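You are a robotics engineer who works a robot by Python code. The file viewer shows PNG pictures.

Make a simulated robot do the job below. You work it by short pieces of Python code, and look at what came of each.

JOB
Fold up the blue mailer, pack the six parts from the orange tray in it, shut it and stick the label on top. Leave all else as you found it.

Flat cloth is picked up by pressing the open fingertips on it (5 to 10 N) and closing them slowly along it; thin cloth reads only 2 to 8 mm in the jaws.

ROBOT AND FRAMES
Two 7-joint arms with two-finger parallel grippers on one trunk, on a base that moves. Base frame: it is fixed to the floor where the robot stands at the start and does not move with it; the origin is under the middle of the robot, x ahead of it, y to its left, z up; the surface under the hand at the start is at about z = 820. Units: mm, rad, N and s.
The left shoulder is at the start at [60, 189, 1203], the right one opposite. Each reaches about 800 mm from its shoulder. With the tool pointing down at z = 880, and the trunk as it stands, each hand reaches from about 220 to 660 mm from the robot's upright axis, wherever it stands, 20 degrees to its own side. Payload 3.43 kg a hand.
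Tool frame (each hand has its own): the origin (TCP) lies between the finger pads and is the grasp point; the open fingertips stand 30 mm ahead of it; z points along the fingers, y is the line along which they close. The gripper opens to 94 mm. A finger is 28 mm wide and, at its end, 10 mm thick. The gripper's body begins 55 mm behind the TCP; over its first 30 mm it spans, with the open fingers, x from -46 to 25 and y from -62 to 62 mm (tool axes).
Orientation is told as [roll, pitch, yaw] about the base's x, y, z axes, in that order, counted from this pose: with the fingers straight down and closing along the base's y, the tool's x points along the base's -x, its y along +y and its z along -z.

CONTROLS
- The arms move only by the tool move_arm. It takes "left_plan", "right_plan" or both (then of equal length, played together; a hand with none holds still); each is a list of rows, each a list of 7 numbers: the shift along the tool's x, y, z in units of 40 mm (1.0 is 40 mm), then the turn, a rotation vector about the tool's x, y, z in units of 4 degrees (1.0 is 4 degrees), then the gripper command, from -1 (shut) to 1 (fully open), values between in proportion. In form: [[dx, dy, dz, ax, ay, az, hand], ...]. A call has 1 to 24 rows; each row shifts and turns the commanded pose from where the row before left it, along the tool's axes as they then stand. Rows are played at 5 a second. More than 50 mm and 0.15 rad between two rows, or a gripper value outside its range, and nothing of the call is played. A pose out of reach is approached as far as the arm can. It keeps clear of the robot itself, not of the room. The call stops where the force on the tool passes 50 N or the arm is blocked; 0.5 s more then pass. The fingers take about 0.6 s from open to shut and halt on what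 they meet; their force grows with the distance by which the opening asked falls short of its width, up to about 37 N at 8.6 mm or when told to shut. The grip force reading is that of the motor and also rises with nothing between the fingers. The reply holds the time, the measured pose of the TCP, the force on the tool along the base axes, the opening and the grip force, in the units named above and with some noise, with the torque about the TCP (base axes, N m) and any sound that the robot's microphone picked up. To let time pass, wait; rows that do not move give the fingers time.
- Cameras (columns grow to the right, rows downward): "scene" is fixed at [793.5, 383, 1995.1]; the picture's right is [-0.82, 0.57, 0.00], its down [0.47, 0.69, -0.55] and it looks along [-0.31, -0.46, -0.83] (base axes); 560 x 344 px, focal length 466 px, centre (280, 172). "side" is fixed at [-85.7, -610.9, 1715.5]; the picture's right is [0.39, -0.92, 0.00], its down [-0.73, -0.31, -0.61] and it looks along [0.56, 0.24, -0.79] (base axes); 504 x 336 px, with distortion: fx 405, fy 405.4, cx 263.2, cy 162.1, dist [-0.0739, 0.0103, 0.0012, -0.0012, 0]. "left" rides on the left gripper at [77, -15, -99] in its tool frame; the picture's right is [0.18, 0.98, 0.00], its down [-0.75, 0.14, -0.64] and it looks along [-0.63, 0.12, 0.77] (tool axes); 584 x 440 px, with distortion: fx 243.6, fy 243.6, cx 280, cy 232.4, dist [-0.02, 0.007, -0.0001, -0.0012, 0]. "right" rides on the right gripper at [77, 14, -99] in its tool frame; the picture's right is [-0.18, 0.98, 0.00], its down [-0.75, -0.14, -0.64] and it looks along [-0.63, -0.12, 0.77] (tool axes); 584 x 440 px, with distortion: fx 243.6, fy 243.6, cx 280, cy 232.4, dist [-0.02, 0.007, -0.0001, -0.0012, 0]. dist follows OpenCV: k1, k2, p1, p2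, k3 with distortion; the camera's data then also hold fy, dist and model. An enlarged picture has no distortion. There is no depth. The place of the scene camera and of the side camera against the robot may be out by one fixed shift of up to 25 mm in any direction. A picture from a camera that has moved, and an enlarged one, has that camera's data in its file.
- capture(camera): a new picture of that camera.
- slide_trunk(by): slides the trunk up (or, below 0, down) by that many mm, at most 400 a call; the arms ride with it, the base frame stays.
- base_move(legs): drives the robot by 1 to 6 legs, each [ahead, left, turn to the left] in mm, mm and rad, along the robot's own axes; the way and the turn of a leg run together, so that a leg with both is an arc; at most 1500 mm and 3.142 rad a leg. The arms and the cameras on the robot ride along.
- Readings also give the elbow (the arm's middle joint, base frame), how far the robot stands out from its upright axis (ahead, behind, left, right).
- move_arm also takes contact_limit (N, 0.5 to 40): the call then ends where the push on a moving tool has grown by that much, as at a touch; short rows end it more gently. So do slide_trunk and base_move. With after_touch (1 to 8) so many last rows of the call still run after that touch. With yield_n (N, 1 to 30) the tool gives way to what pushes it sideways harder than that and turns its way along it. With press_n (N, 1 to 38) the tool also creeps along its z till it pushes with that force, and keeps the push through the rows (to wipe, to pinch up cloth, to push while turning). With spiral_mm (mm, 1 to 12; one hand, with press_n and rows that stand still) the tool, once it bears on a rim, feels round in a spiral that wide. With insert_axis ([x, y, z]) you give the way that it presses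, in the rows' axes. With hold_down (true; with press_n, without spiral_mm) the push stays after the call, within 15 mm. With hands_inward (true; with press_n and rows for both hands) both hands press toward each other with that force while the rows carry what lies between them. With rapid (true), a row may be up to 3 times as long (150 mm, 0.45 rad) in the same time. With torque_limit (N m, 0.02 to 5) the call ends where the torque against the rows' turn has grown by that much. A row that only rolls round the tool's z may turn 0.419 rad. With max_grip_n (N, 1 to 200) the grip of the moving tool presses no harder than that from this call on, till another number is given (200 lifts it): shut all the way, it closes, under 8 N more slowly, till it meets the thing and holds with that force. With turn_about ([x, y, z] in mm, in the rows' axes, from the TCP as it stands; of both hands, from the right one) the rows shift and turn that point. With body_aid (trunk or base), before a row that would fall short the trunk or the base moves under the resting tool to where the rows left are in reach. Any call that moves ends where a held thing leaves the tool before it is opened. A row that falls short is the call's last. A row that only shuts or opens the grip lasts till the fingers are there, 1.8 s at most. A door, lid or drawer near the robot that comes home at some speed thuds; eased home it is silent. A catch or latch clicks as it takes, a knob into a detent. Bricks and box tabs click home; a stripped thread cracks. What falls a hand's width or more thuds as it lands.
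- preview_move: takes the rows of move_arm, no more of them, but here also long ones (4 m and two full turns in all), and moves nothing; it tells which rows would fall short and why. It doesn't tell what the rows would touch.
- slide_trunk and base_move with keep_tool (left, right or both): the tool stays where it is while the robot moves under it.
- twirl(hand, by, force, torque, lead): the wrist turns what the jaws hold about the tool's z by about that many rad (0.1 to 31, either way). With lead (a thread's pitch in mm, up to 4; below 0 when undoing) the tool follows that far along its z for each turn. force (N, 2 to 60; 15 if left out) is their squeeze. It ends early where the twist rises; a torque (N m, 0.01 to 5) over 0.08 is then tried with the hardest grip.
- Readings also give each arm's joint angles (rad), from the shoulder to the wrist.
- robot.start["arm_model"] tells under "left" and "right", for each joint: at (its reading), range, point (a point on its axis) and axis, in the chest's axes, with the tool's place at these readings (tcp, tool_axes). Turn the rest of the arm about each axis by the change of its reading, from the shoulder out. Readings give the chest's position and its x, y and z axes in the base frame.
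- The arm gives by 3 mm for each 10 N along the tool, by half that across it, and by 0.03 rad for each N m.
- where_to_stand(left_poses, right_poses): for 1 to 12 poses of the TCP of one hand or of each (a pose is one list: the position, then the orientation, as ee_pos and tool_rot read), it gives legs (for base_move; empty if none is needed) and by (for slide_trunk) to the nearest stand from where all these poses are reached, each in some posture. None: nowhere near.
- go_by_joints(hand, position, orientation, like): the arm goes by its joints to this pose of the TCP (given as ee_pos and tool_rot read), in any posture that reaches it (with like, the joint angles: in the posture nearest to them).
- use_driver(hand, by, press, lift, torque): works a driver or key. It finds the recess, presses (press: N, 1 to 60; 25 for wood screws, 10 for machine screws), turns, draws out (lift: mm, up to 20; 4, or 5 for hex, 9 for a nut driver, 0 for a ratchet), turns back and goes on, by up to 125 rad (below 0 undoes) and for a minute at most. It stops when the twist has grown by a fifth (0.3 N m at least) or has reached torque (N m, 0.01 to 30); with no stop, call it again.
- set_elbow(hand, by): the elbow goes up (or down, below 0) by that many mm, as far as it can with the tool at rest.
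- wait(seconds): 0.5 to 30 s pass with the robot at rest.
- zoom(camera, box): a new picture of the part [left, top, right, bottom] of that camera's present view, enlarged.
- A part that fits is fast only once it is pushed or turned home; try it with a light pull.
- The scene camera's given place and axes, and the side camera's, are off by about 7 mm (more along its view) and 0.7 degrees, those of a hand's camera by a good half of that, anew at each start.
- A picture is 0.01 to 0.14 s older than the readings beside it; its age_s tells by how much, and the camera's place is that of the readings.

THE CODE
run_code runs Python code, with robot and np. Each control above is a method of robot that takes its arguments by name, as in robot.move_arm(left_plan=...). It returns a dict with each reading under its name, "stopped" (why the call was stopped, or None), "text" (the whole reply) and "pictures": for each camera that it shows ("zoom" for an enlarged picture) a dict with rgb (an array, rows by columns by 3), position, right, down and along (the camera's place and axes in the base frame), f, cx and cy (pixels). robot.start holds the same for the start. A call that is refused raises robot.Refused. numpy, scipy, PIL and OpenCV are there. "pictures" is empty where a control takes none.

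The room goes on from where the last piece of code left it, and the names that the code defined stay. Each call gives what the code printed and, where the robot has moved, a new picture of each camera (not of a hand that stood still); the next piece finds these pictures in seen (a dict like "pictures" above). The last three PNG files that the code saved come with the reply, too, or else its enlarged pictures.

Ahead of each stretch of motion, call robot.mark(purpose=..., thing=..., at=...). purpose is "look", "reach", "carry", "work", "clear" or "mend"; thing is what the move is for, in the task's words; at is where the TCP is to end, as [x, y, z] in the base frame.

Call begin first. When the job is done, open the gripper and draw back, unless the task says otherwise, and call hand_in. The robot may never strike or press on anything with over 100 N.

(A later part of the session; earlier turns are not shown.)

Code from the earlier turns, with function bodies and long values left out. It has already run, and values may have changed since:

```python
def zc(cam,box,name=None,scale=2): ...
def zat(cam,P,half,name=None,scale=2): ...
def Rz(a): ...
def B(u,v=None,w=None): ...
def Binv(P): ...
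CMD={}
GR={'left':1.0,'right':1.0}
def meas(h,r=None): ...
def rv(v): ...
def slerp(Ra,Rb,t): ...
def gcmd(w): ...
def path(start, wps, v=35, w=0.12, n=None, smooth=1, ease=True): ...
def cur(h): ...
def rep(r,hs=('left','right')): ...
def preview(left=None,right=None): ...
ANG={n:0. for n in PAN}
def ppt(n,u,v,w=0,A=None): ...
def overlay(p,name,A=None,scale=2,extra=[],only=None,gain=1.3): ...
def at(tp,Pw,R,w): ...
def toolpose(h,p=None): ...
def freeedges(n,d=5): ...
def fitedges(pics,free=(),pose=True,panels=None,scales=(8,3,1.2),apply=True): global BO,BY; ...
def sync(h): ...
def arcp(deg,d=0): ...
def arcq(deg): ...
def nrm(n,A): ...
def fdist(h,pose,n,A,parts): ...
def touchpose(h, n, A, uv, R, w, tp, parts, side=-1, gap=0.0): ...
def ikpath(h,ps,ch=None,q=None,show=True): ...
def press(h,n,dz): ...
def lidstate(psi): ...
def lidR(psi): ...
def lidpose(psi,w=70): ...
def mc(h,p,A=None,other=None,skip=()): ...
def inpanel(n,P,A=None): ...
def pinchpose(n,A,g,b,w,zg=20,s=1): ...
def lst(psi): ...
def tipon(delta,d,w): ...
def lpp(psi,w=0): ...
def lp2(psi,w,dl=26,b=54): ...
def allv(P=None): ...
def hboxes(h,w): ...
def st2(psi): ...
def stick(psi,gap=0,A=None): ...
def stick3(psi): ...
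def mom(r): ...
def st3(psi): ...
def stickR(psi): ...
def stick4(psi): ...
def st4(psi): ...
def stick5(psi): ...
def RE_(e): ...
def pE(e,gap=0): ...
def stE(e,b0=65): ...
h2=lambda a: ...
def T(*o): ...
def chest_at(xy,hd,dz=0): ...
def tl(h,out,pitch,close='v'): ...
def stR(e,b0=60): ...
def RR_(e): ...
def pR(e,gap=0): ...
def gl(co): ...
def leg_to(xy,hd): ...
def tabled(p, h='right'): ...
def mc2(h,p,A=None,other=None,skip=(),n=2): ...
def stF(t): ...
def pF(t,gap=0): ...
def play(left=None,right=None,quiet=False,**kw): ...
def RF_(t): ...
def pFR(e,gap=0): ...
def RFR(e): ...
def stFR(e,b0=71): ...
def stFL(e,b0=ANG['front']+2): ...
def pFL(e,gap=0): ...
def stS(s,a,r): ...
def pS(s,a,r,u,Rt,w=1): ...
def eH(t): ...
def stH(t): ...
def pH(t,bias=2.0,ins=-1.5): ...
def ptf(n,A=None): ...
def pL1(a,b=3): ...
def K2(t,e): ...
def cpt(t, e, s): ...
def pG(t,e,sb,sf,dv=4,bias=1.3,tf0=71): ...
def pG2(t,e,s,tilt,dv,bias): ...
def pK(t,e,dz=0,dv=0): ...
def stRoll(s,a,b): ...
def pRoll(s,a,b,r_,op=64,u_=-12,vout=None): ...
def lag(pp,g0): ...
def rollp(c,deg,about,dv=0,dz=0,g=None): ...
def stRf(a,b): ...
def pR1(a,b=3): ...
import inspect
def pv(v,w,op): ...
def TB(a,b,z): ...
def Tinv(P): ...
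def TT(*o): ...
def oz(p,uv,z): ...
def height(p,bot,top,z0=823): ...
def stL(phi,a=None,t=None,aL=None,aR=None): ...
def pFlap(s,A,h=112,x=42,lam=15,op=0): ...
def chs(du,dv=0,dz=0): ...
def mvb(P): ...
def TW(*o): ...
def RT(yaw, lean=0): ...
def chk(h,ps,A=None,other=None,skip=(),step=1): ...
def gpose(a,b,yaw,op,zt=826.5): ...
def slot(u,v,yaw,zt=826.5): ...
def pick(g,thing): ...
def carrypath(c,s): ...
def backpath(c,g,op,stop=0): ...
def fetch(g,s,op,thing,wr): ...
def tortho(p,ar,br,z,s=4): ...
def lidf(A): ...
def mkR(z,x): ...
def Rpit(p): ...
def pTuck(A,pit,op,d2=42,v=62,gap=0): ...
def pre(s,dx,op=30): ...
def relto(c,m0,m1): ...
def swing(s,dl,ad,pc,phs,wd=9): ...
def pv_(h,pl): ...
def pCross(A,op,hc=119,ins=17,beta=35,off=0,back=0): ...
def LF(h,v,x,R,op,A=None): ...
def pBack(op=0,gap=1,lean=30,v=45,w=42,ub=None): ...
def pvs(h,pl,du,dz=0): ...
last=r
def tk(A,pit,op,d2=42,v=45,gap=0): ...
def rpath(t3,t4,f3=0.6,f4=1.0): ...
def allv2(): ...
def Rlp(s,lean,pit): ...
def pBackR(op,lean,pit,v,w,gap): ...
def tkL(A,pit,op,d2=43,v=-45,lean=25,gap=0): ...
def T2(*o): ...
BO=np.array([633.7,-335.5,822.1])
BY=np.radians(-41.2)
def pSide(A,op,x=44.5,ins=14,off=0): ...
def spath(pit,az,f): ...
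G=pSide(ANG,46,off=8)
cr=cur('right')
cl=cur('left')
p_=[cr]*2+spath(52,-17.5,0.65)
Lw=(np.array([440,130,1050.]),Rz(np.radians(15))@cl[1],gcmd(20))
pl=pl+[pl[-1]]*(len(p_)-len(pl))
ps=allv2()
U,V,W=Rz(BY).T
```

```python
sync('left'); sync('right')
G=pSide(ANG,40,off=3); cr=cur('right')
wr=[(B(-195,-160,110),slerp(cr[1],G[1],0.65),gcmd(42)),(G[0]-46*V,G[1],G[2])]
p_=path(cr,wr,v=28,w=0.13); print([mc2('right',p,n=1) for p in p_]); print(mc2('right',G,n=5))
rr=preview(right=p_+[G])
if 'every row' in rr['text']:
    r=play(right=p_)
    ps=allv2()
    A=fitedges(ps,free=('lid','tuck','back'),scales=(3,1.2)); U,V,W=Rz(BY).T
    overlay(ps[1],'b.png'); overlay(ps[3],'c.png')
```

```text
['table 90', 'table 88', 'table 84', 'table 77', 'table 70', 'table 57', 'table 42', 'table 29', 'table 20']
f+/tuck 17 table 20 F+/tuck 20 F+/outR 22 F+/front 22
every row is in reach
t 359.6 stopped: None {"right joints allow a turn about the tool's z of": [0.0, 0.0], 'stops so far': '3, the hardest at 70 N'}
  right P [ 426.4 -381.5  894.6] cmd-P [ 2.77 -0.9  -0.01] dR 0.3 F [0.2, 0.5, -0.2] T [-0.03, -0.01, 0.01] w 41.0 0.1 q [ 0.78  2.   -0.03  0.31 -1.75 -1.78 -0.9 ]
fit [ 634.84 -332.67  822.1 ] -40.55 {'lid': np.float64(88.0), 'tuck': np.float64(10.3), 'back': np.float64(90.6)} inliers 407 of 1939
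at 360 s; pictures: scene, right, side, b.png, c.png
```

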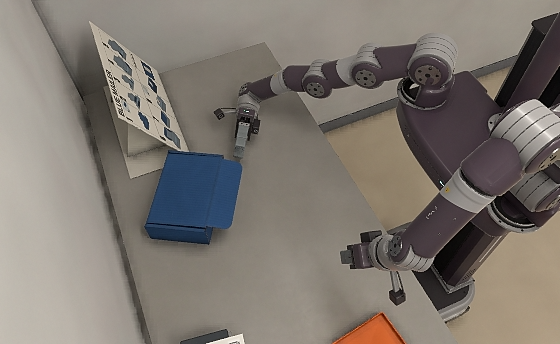

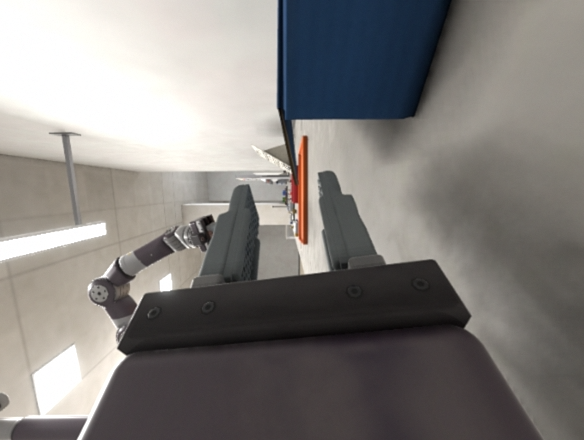

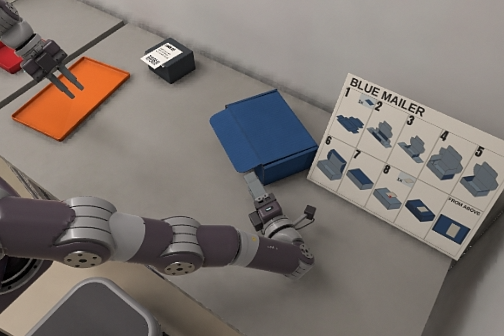

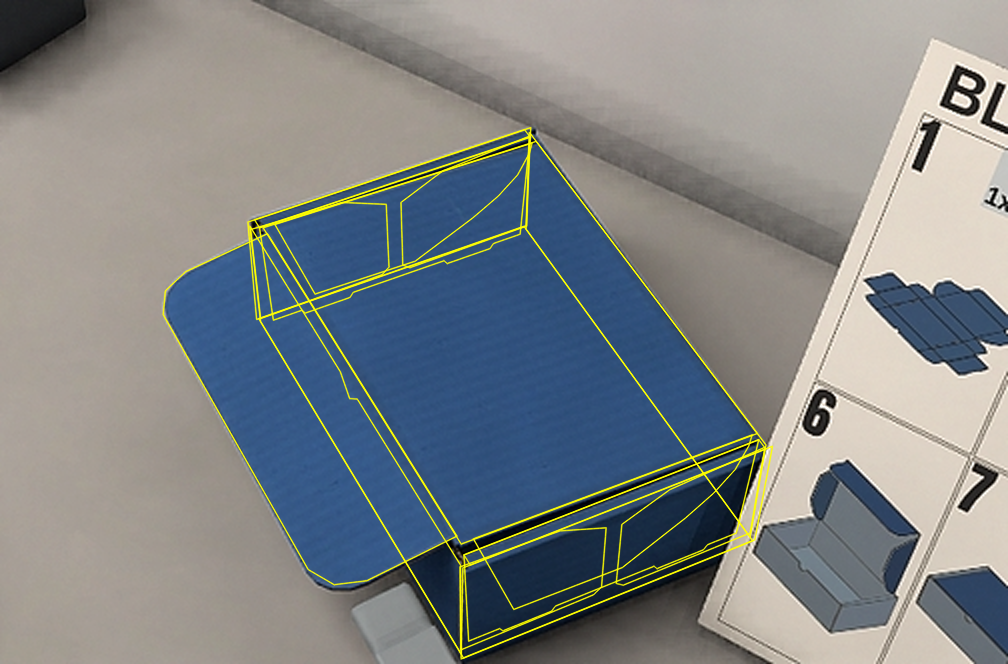

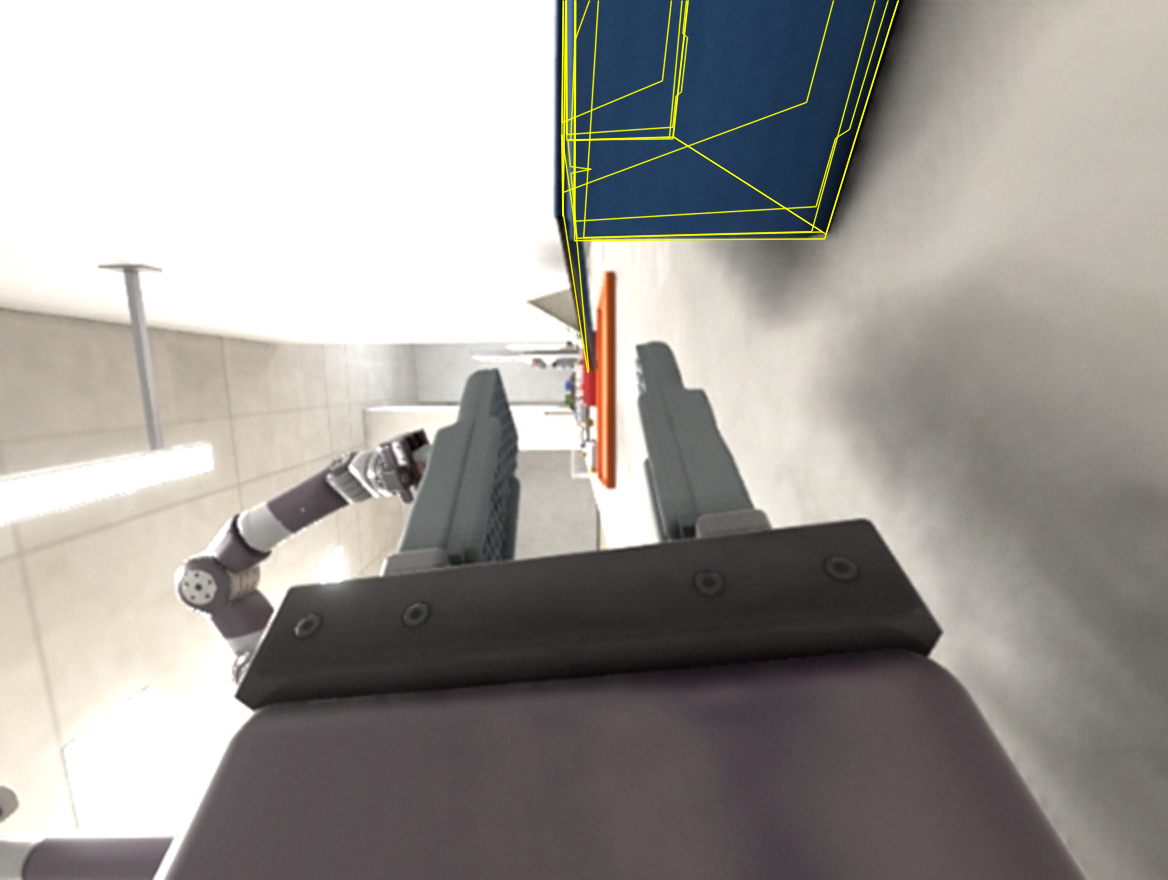

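```python
G=pSide(ANG,22,ins=13,off=2); cr=cur('right'); e_=cr[0]-meas('right')[0]
p_=path(cr,[G],v=14); r=play(right=p_)
zh=zc('right',[220,90,350,220]); zs=zat('scene',B(-105,-105,70),30); zd=zat('side',B(-105,-105,70),30)
def fing(h):
    P,R=toolpose(h); w=last[h+'_gripper_width']; return [np.array([P+R@[x,s*w/2,z] for x,z in [(-14,5),(-14,30),(14,30),(14,5)]]) for s in (1,-1)]
for p,nm in ((zh,'a.png'),(zs,'b.png'),(zd,'c.png')): overlay(p,nm,extra=fing('right'),only=['tuck','lid','outR','front'])
```

```text
t 360.6 stopped: None {'right hand out of reach, approached as far as the arm can': "row 1 (row 1: the arm would meet the robot's body; short by 6.0 mm and 0.0 rad)", "right joints allow a turn about the tool's z of": [3.84, -0.349], 'stops so far': '3, the hardest at 70 N'}
  right P [ 426.7 -381.7  894.3] cmd-P [32.87 32.64 -1.23] dR 1.0 F [-0.7, -0.8, -0.8] T [0.01, 0.01, -0.01] w 38.0 0.0 q [ 0.78  2.01 -0.04  0.3  -1.75 -1.78 -0.89]
!! SHORT right  robot's body; short by 6.0 mm and 0.0 rad)
right joints allow a turn about the tool's z of: [3.84, -0.349]
trunk travel left (down, up): [-776.0, 214.0]
robot x, y, heading: [-4.9, 88.7, -0.21]
stands out: [557.0, 256.0, 287.0, 602.0]
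chest position: [-4.4, 83.4, 1204.1]
chest axes: [[0.9785, -0.2061, -0.0017], [0.2061, 0.9785, 0.0009], [0.0014, -0.0013, 1.0]]
stops so far: 3, the hardest at 70 N
at 361 s; pictures: scene, right, side, a.png, b.png, c.png
```

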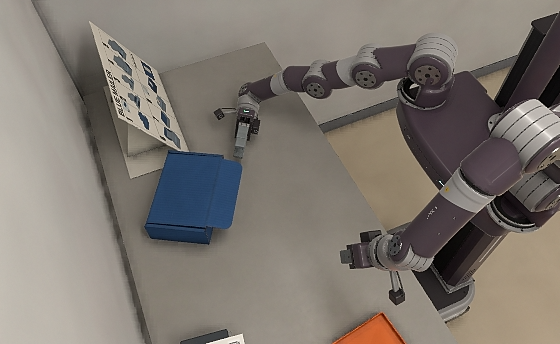

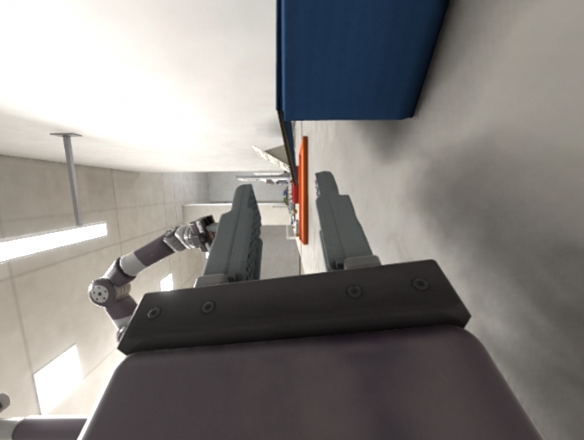

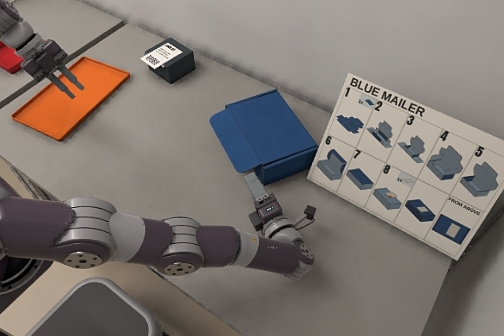

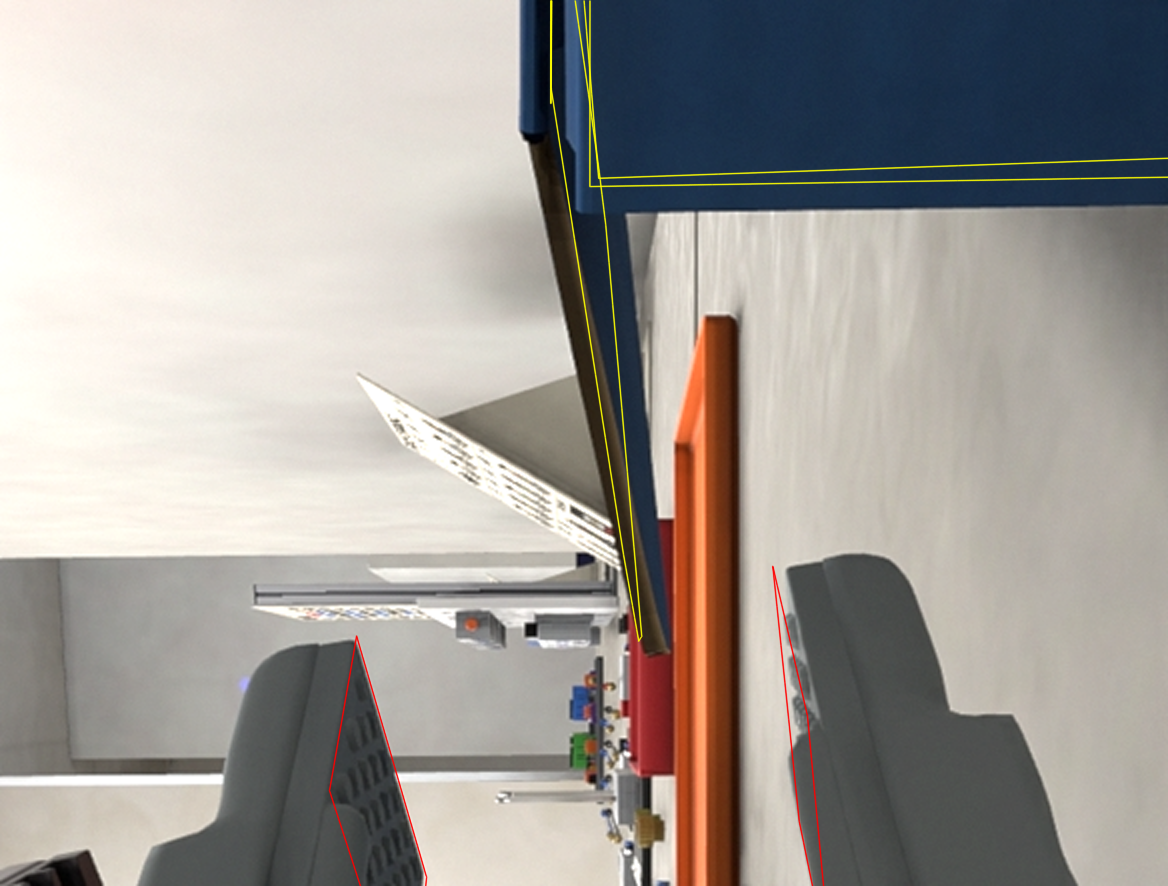

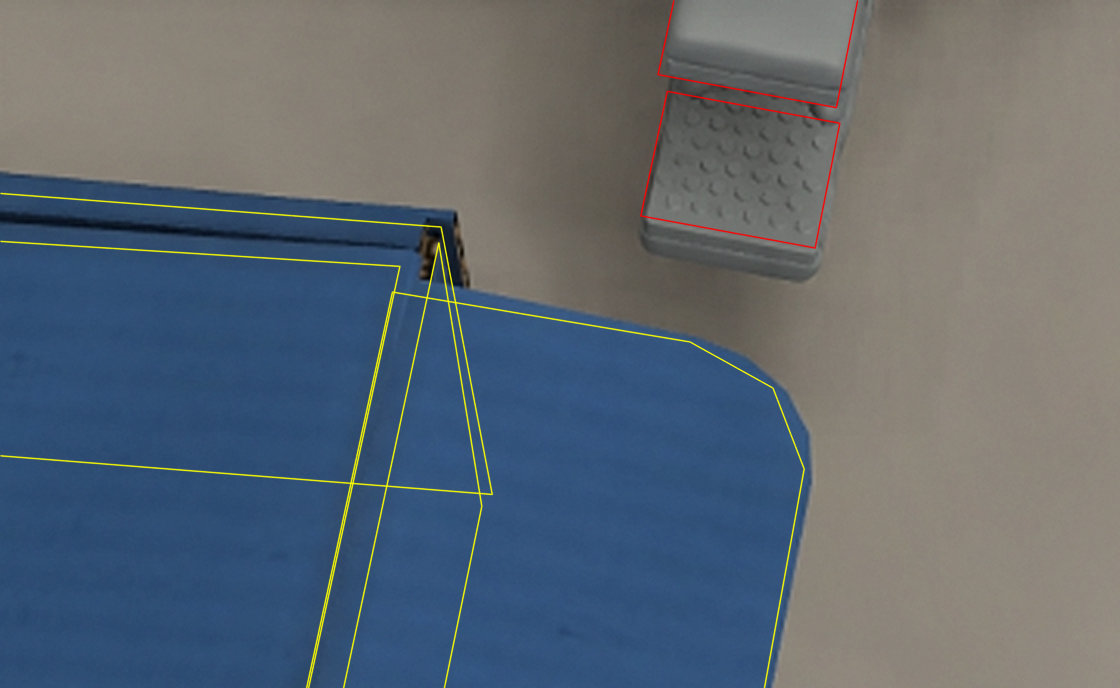

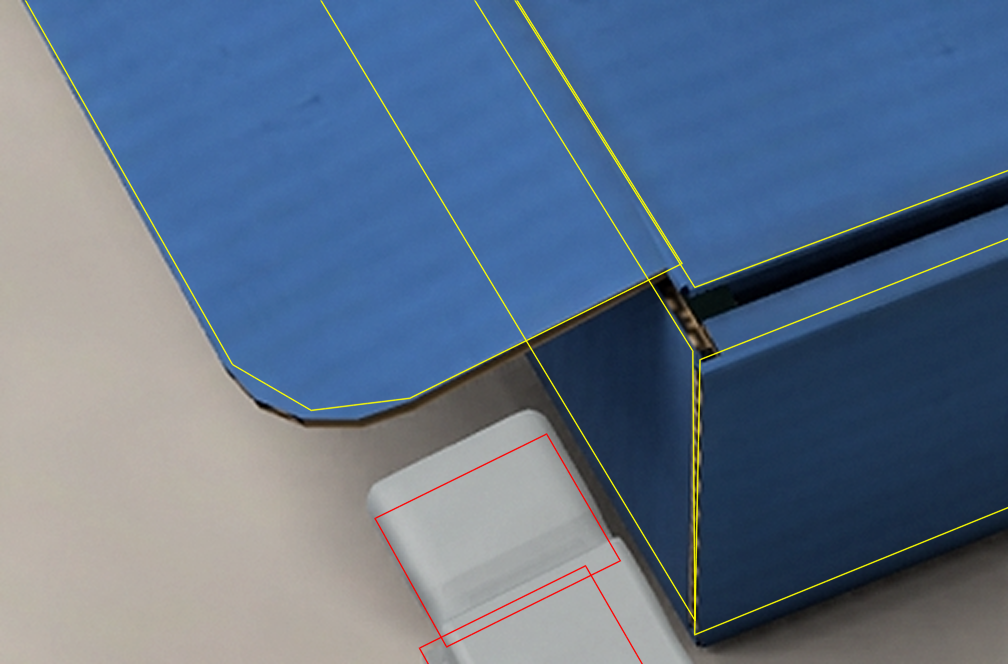

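```python
GR['right']=gcmd(38); BO=BO-1.7*U-2*V; ANG['lid']=87.6; ANG['tuck']=11.5
G=pSide(ANG,22,ins=13,off=1.5)
BO0,BY0=BO.copy(),BY; BO1=np.array([455.,-70,822.1]); BY1=np.radians(-24)
def atbox(bo,by,fn):
    global BO,BY,U,V,W
    s=(BO,BY); BO,BY=np.array(bo),by; U,V,W=Rz(BY).T
    try: return fn()
    finally: BO,BY=s; U,V,W=Rz(BY).T
def pull(f,phi,t): return atbox(BO0+(BO1-BO0)*f,BY0+(BY1-BY0)*np.clip((f-0.15)/0.85,0,1),lambda:pSide(stL(phi,t=t),0,ins=13))
seq=[(0,87,13),(0.25,84,17),(0.5,78,28),(0.75,70,44),(1,60,66),(1,57,90),(1,60,101),(1,66,101),(1,69.5,101)]
PU=[pull(*s) for s in seq]
for dz in (-60,-100,-140):
    print(dz,pvs('right',[G]+PU,0,dz)); o_=ikpath('right',[G]+PU,chs(0,0,dz),show=False); print([ (q.round(2),round(e)) for q,e in o_[::3]])
print(pvs('left',[cur('left')],0,-100))
```

```text
-60 every row is in reach
[(array([ 0.7 ,  1.53,  0.22,  0.74, -1.73, -1.69, -1.1 ]), 0), (array([ 0.67,  1.08,  0.57,  1.27, -1.85, -1.63, -1.64]), 0), (array([ 0.56,  0.82,  0.79,  1.45, -1.92, -1.6 , -2.49]), 0), (array([ 0.56,  0.93,  0.84,  1.3 , -1.92, -1.59, -2.91]), 0)]
-100 every row is in reach
[(array([ 0.7 ,  1.39,  0.23,  0.9 , -1.73, -1.68, -1.12]), 0), (array([ 0.67,  0.97,  0.53,  1.41, -1.85, -1.64, -1.63]), 0), (array([ 0.56,  0.72,  0.73,  1.59, -1.92, -1.61, -2.47]), 0), (array([ 0.56,  0.82,  0.79,  1.46, -1.92, -1.6 , -2.9 ]), 0)]
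-140 every row is in reach
[(array([ 0.7 ,  1.26,  0.22,  1.03, -1.73, -1.69, -1.12]), 0), (array([ 0.67,  0.87,  0.48,  1.53, -1.85, -1.65, -1.6 ]), 0), (array([ 0.56,  0.62,  0.66,  1.71, -1.92, -1.62, -2.43]), 0), (array([ 0.56,  0.71,  0.73,  1.59, -1.92, -1.61, -2.87]), 0)]
every row is in reach
at 361 s; pictures: scene, side
```

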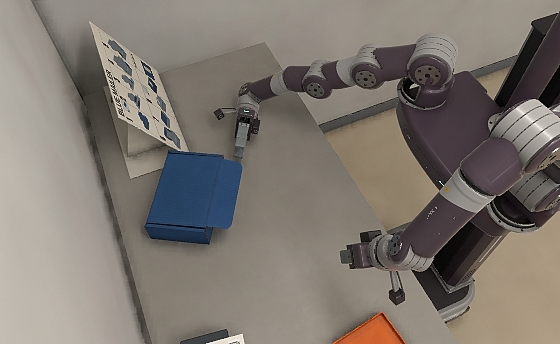

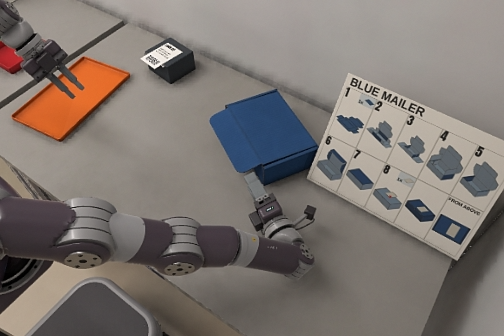

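```python
BO1=np.array([475.,-95,822.1]); BY1=np.radians(-26)
m0={h:meas(h)[0] for h in CMD}
r=robot.slide_trunk(by=-90,keep_tool='both'); last=r; sync('left'); sync('right'); rep(r); print([meas(h)[0]-m0[h] for h in CMD])
G=pSide(ANG,24,ins=13,off=1.5); cr=cur('right')
p_=path(cr,[G],v=14); rr=preview(right=p_)
if 'every row' in rr['text']:
    r=play(right=p_)
    zh=zc('right',[220,90,350,220]); zs=zat('scene',B(-105,-105,70),30); zd=zat('side',B(-105,-105,70),30)
    for p,nm in ((zh,'a.png'),(zs,'b.png'),(zd,'c.png')): overlay(p,nm,extra=fing('right'),only=['tuck','lid','outR','front'])
```

```text
t 362.6 stopped: None {'right hand out of reach, approached as far as the arm can': 'row 1', 'stops so far': '3, the hardest at 70 N'}
  left P [ 438.6  131.3 1045. ] cmd-P [-1.04 -0.15  0.22] dR 0.1 F [0.2, 1.3, -1.0] T [0.02, -0.05, -0.01] w 19.5 0.1 q [ 0.12  0.08  0.76  1.75 -2.2  -0.63  0.44]
  right P [ 428.3 -380.8  895.7] cmd-P [ 0.24 -0.56  0.48] dR 0.1 F [0.8, -1.1, -0.3] T [-0.01, -0.01, 0.03] w 38.0 0.0 q [ 0.78  1.88  0.01  0.47 -1.76 -1.76 -0.98]
[array([ 2.1, -0.3,  1.5]), array([1.6, 0.9, 1.4])]
every row is in reach
t 364.3 stopped: None {"right joints allow a turn about the tool's z of": [4.014, -2.094], 'stops so far': '3, the hardest at 70 N'}
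  right P [ 454.4 -348.   892.8] cmd-P [ 2.72 -1.6   0.24] dR 0.2 F [0.3, 0.4, 0.7] T [-0.01, -0.01, -0.01] w 24.7 0.0 q [ 0.7   1.81  0.09  0.54 -1.72 -1.7  -1.04]
at 364 s; pictures: scene, right, side, a.png, b.png, c.png
```

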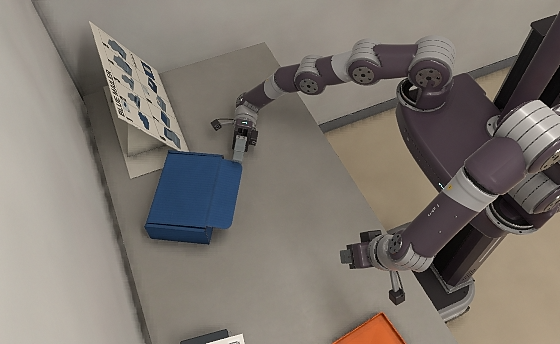

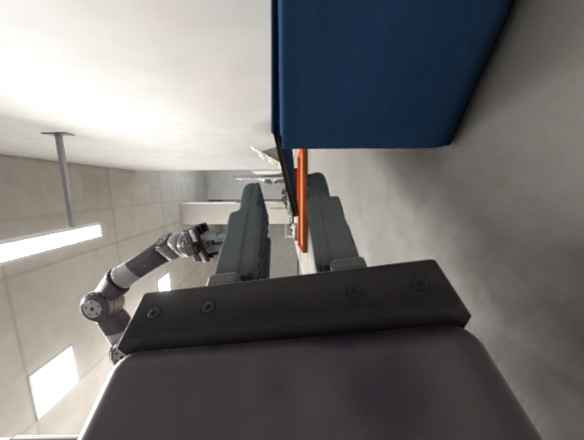

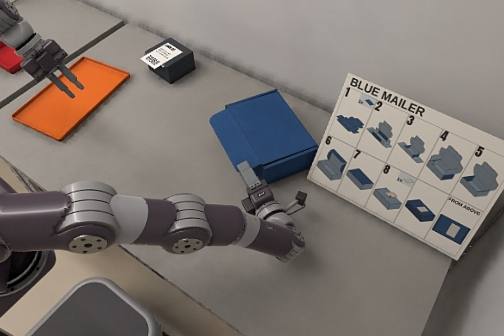

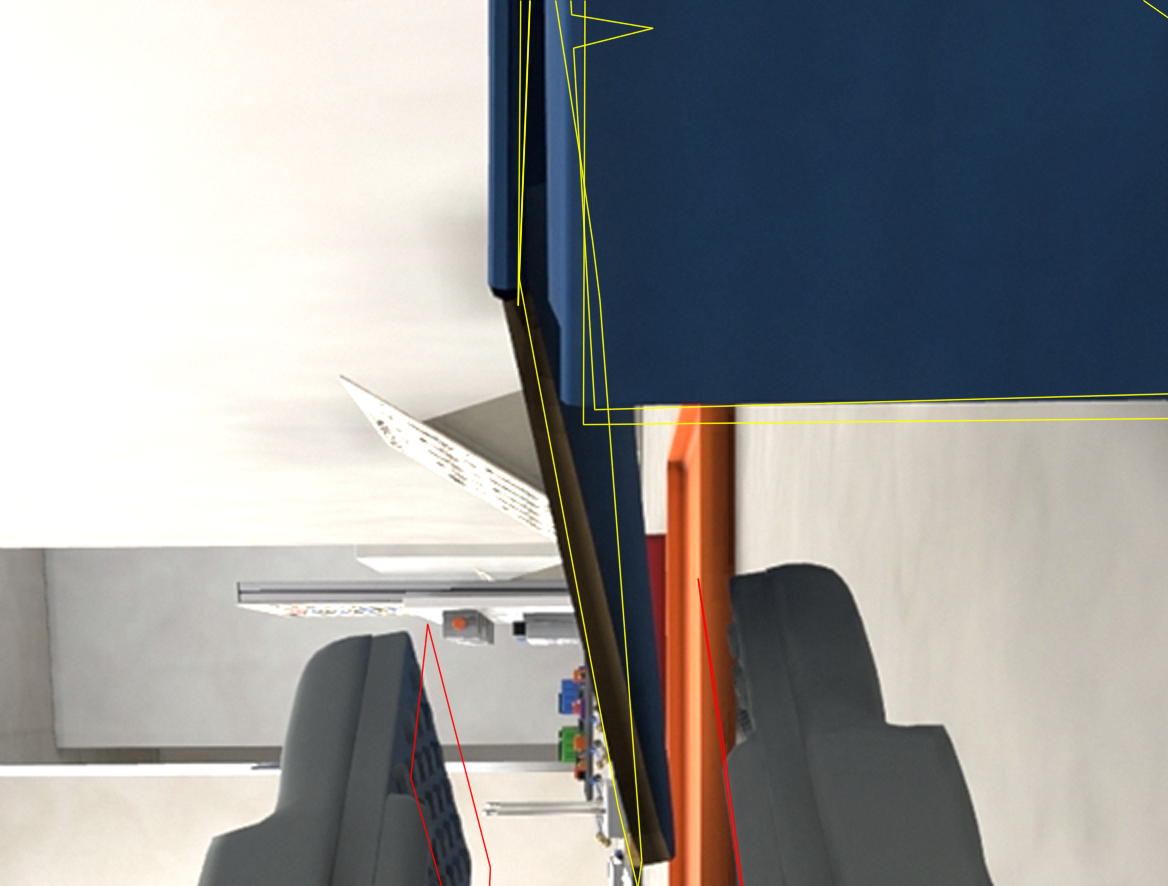

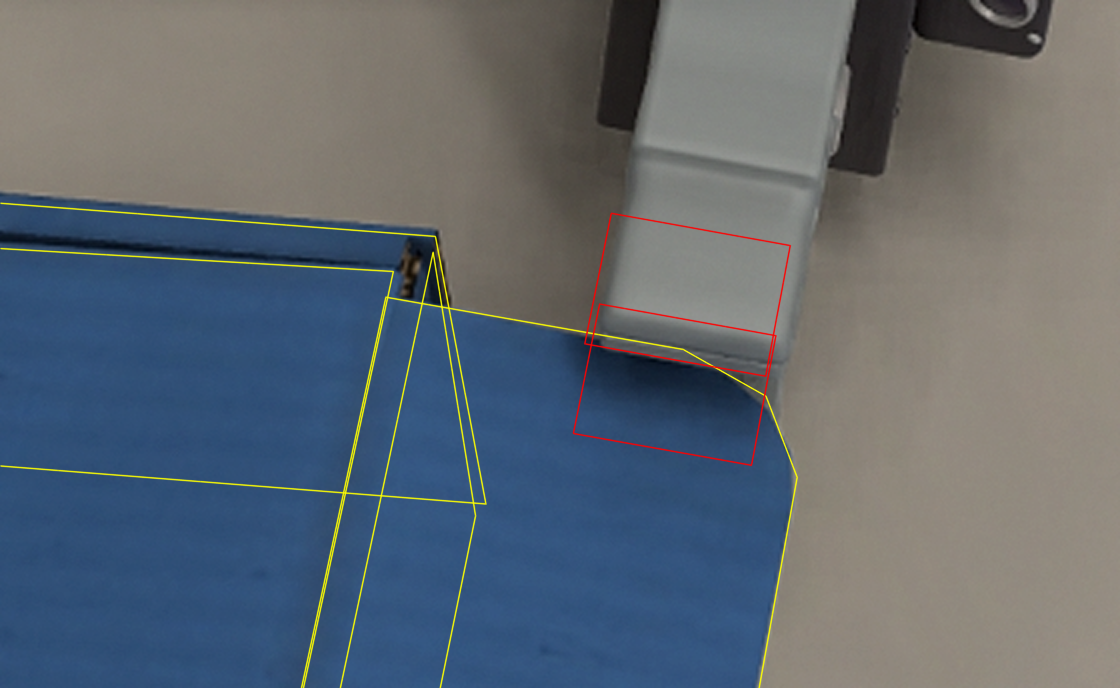

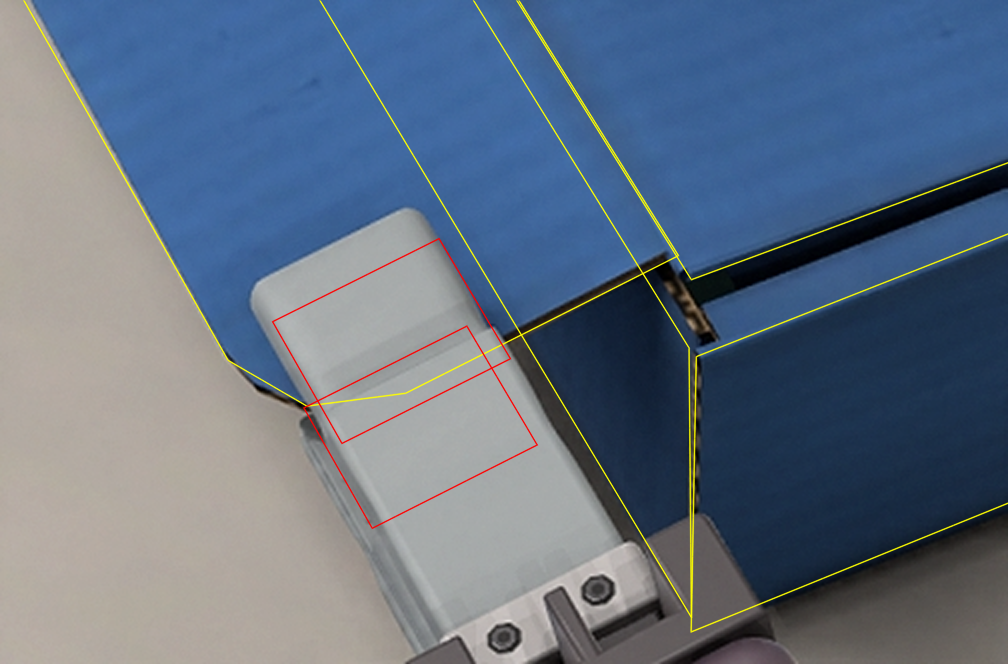

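```python
print(last['trunk travel left (down, up)'],last['chest position'])
t=toolpose('right'); d=(t[0]-G[0])@G[1]; print('tool frame offset',d)
cr=cur('right'); dx=-d[0]+2.0; dz=-d[2]+0.5
G2=(cr[0]+cr[1]@[dx,0,dz],cr[1],gcmd(14))
r=play(right=[(cr[0]*0.4+G2[0]*0.6,G2[1],gcmd(20)),G2,G2,(G2[0],G2[1],-1.0)],max_grip_n=200)
t=toolpose('right'); print((t[0]-G[0])@G[1])
zh=zc('right',[220,90,350,220]); zs=zat('scene',B(-105,-105,70),30); zd=zat('side',B(-105,-105,70),30)
for p,nm in ((zh,'a.png'),(zs,'b.png')): overlay(p,nm,extra=fing('right'),only=['tuck','lid','outR','front'])
```

```text
[-768.0, 222.0] [-4.5, 84.4, 1196.0]
tool frame offset [-1.65 -0.94 -0.56]
t 365.2 stopped: None {'left_mean force': [-0.22, -0.05, 0.19], 'right_mean force': [0.09, 0.39, 0.31], "right joints allow a turn about the tool's z of": [4.014, -2.094], 'stops so far': '3, the hardest at 70 N'}
  right P [ 459.3 -351.   894. ] cmd-P [ 1.24 -0.13 -0.34] dR 0.1 F [0.5, -0.4, 1.7] T [0.01, -0.09, 0.03] w 1.8 36.6 q [ 0.7   1.85  0.04  0.49 -1.71 -1.71 -1.  ]
[ 2.5  -0.03 -0.2 ]
at 365 s; pictures: scene, right, side, a.png, b.png
```

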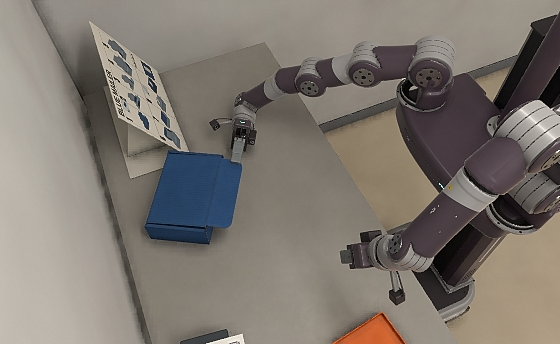

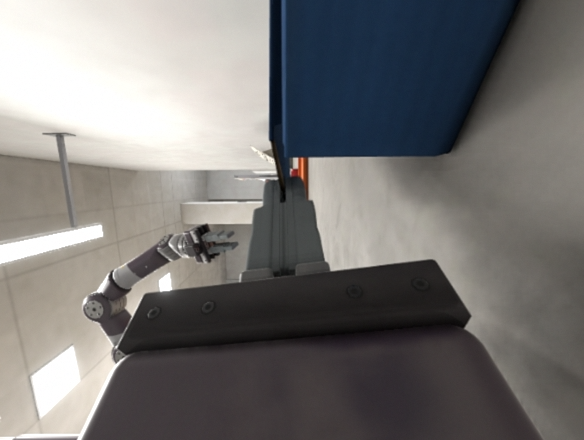

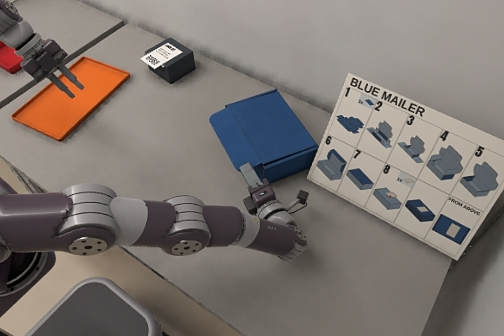

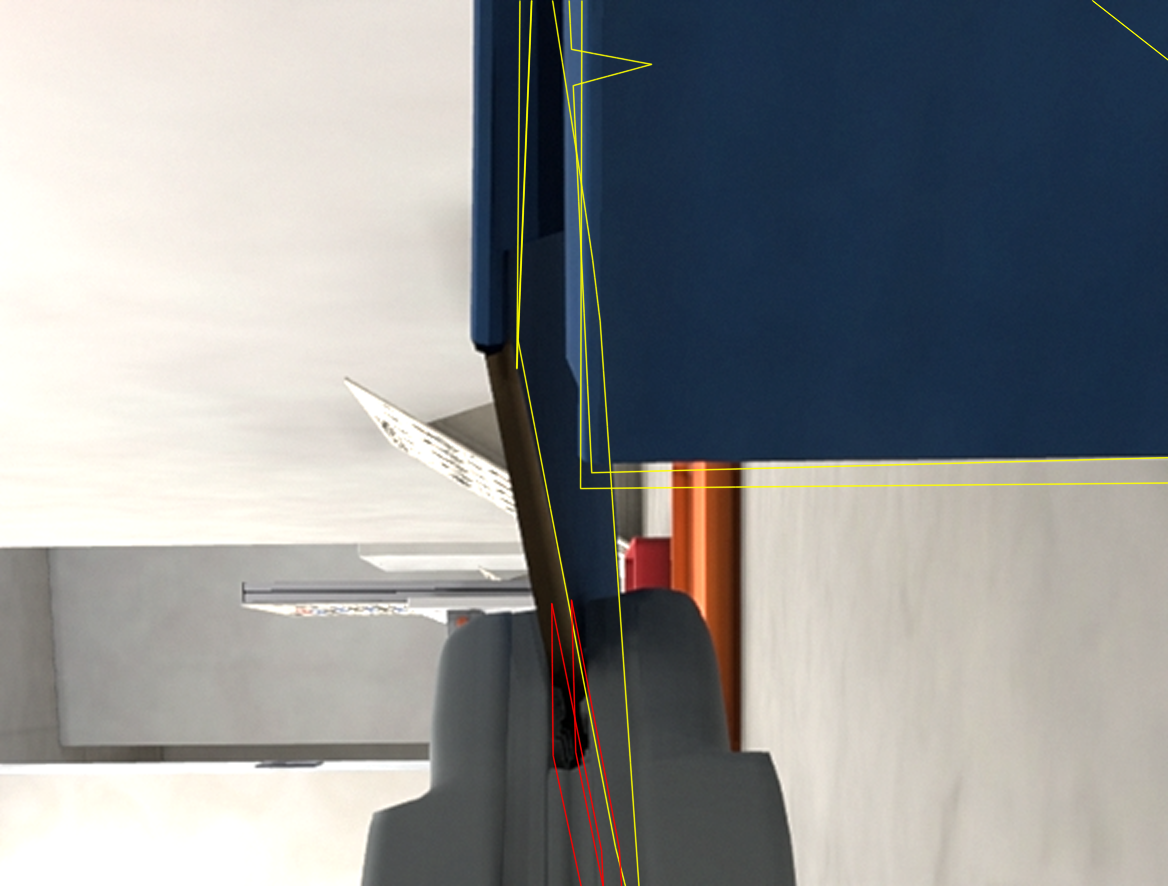

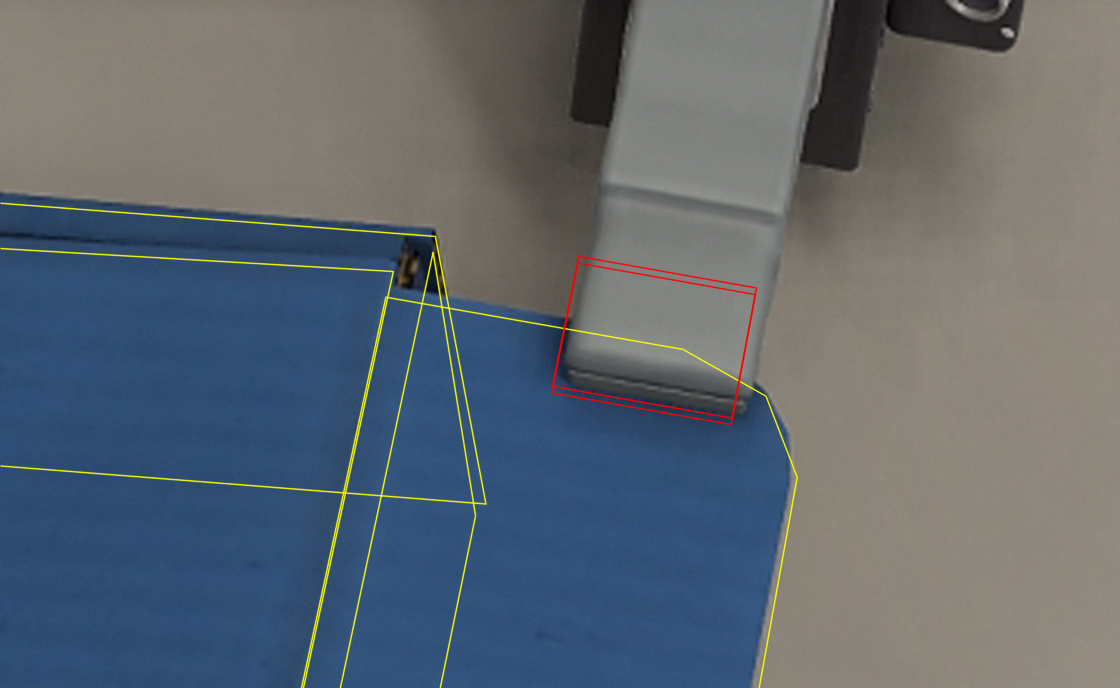

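```python
ph_=ANG['lid']+ANG['back']-90; cr=cur('right'); M0=pull(0,ph_,11.5)
fs=[0.02,0.08,0.17,0.27,0.37,0.47,0.57,0.67,0.77,0.86,0.94,0.985,1]
PH=np.interp(fs,[0,0.15,1],[ph_,86,61]); TT_=np.interp(fs,[0,0.15,1],[11.5,15,70])
PU=[relto(cr,M0,pull(f,p,t)) for f,p,t in zip(fs,PH,TT_)]
tail=[relto(cr,M0,pull(1,p,t)) for p,t in [(58,88),(60,100),(66,101),(69.5,101)]]
print(pv_('right',PU+tail))
if 'every' in pv_('right',PU):
    robot.mark(purpose='mend',thing='blue mailer: draw it back from the card and raise its lid',at=[float(a) for a in PU[-1][0]])
    r=play(right=PU)
    BO,BY=BO1.copy(),BY1; U,V,W=Rz(BY).T; ANG.update(stL(61,t=70))
    ps=allv2()
    A=fitedges(ps,free=('lid','tuck'),scales=(8,4,2)); A=fitedges(ps,free=('lid','tuck','back','front'),scales=(2,1.2)); U,V,W=Rz(BY).T
    overlay(ps[0],'a.png'); overlay(ps[1],'b.png'); overlay(ps[3],'c.png')
```

```text
every row is in reach
t 368.6 stopped: None {"right joints allow a turn about the tool's z of": [5.236, -0.873], 'stops so far': '3, the hardest at 70 N'}
  right P [ 338.5 -169.4  944.1] cmd-P [0.51 1.27 1.57] dR 0.2 F [-0.5, -0.3, -1.1] T [0.02, 0.22, -0.04] w 1.8 37.1 q [ 0.59  1.01  0.77  1.29 -1.92 -1.6  -2.22]
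fit [489.65 -98.39 822.1 ] -10.69 {'lid': np.float64(49.1), 'tuck': np.float64(75.6)} inliers 295 of 2062
fit [492.2  -99.62 822.1 ] -10.6 {'lid': np.float64(47.0), 'tuck': np.float64(75.0), 'back': np.float64(92.7), 'front': np.float64(86.5)} inliers 211 of 1959
at 369 s; pictures: scene, right, side, a.png, b.png, c.png
```

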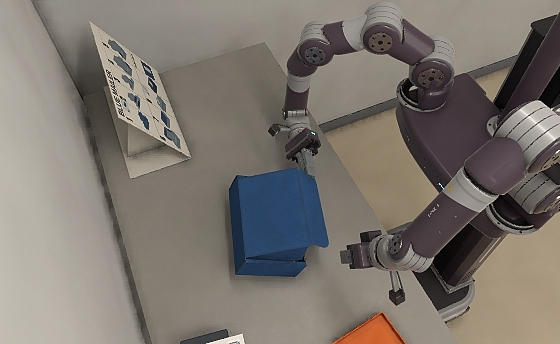

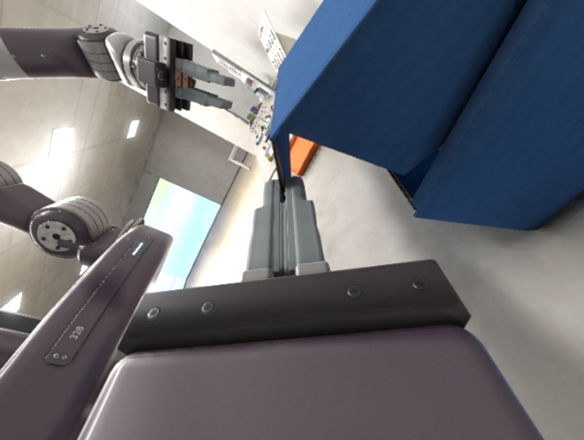

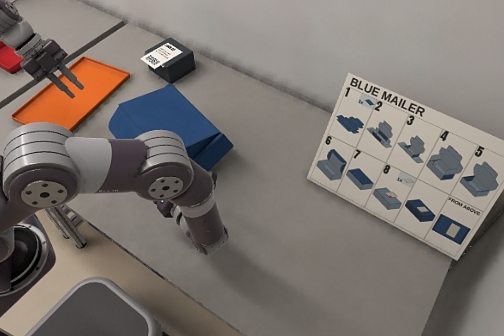

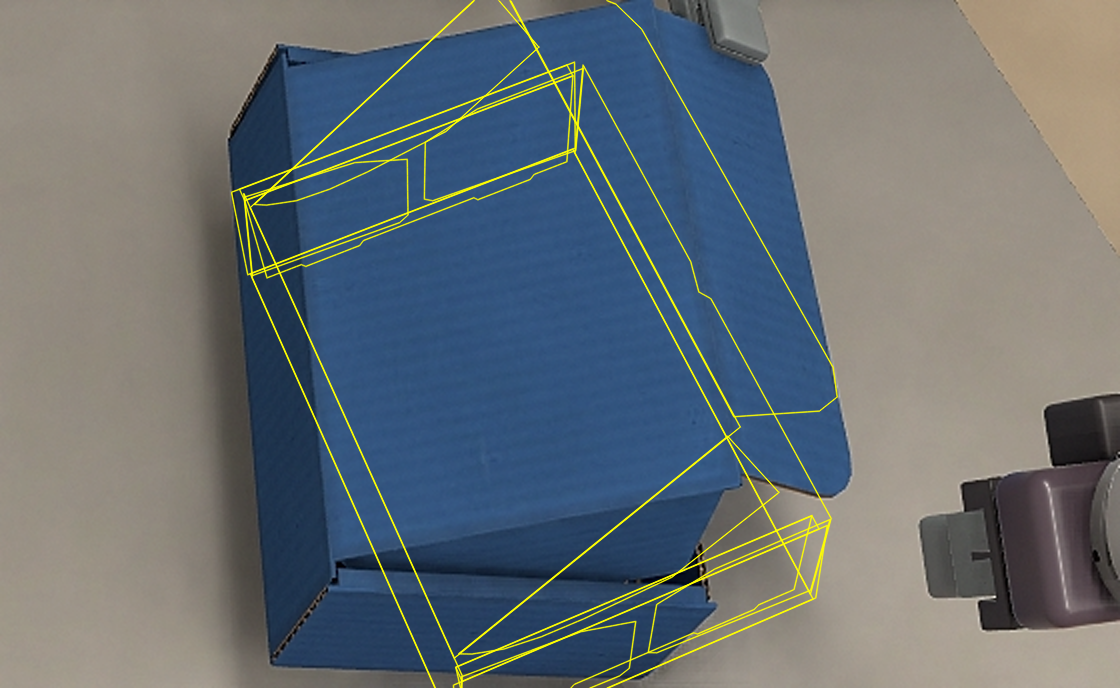

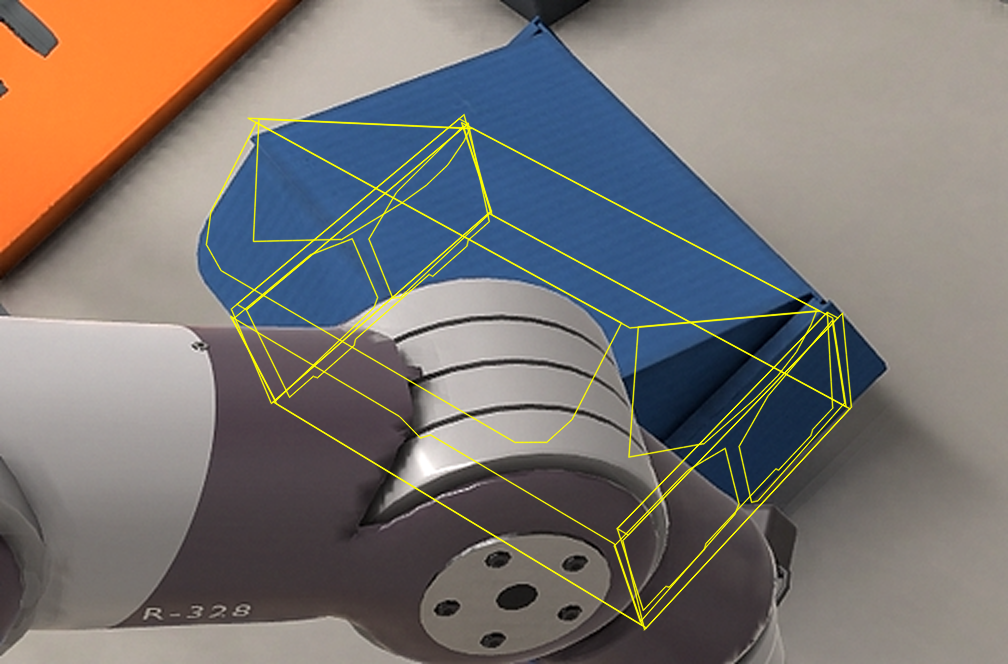

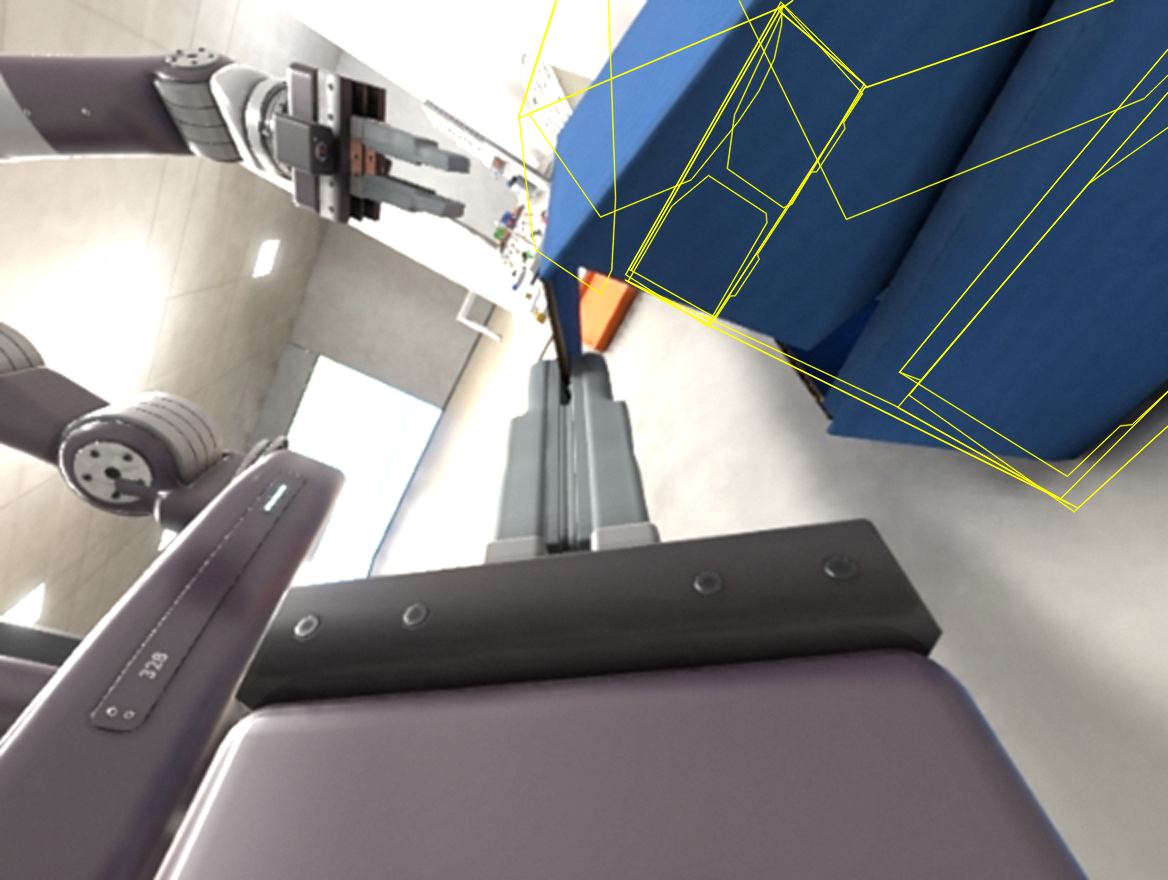

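```python
src=inspect.getsource(ptf).replace('else -45.','else -82.3'); exec(src)
best=None
for pit in (-12,-20,-28):
    BO,BY=BO1.copy(),np.radians(-27); U,V,W=Rz(BY).T
    ANG.update(pitch=pit,back=90,front=89,lid=66,tuck=131-66+pit,dustL=87,dustR=87)
    # place so that the pinched point matches
    m=pSide(ANG,0,ins=13); d=toolpose('right')[0]-m[0]; BO=BO+[d[0],d[1],0]; print('dz',d[2])
    A=fitedges(ps,free=('pitch','lid','tuck'),scales=(8,4,2,1.2))
U,V,W=Rz(BY).T
overlay(ps[0],'a.png'); overlay(ps[1],'b.png'); overlay(ps[3],'c.png')
```

```text
dz 14.332547766407401
fit [ 538.87 -121.17  822.1 ] -27.29 {'pitch': np.float64(-25.4), 'lid': np.float64(54.1), 'tuck': np.float64(50.8)} inliers 321 of 2000
dz 17.16446417382815
fit [ 538.91 -121.49  822.1 ] -27.3 {'pitch': np.float64(-25.6), 'lid': np.float64(53.9), 'tuck': np.float64(51.2)} inliers 323 of 2000
dz 22.651869251169842
fit [ 538.89 -121.27  822.1 ] -27.29 {'pitch': np.float64(-25.4), 'lid': np.float64(54.1), 'tuck': np.float64(50.7)} inliers 321 of 2000
at 369 s; pictures: a.png, b.png, c.png
```

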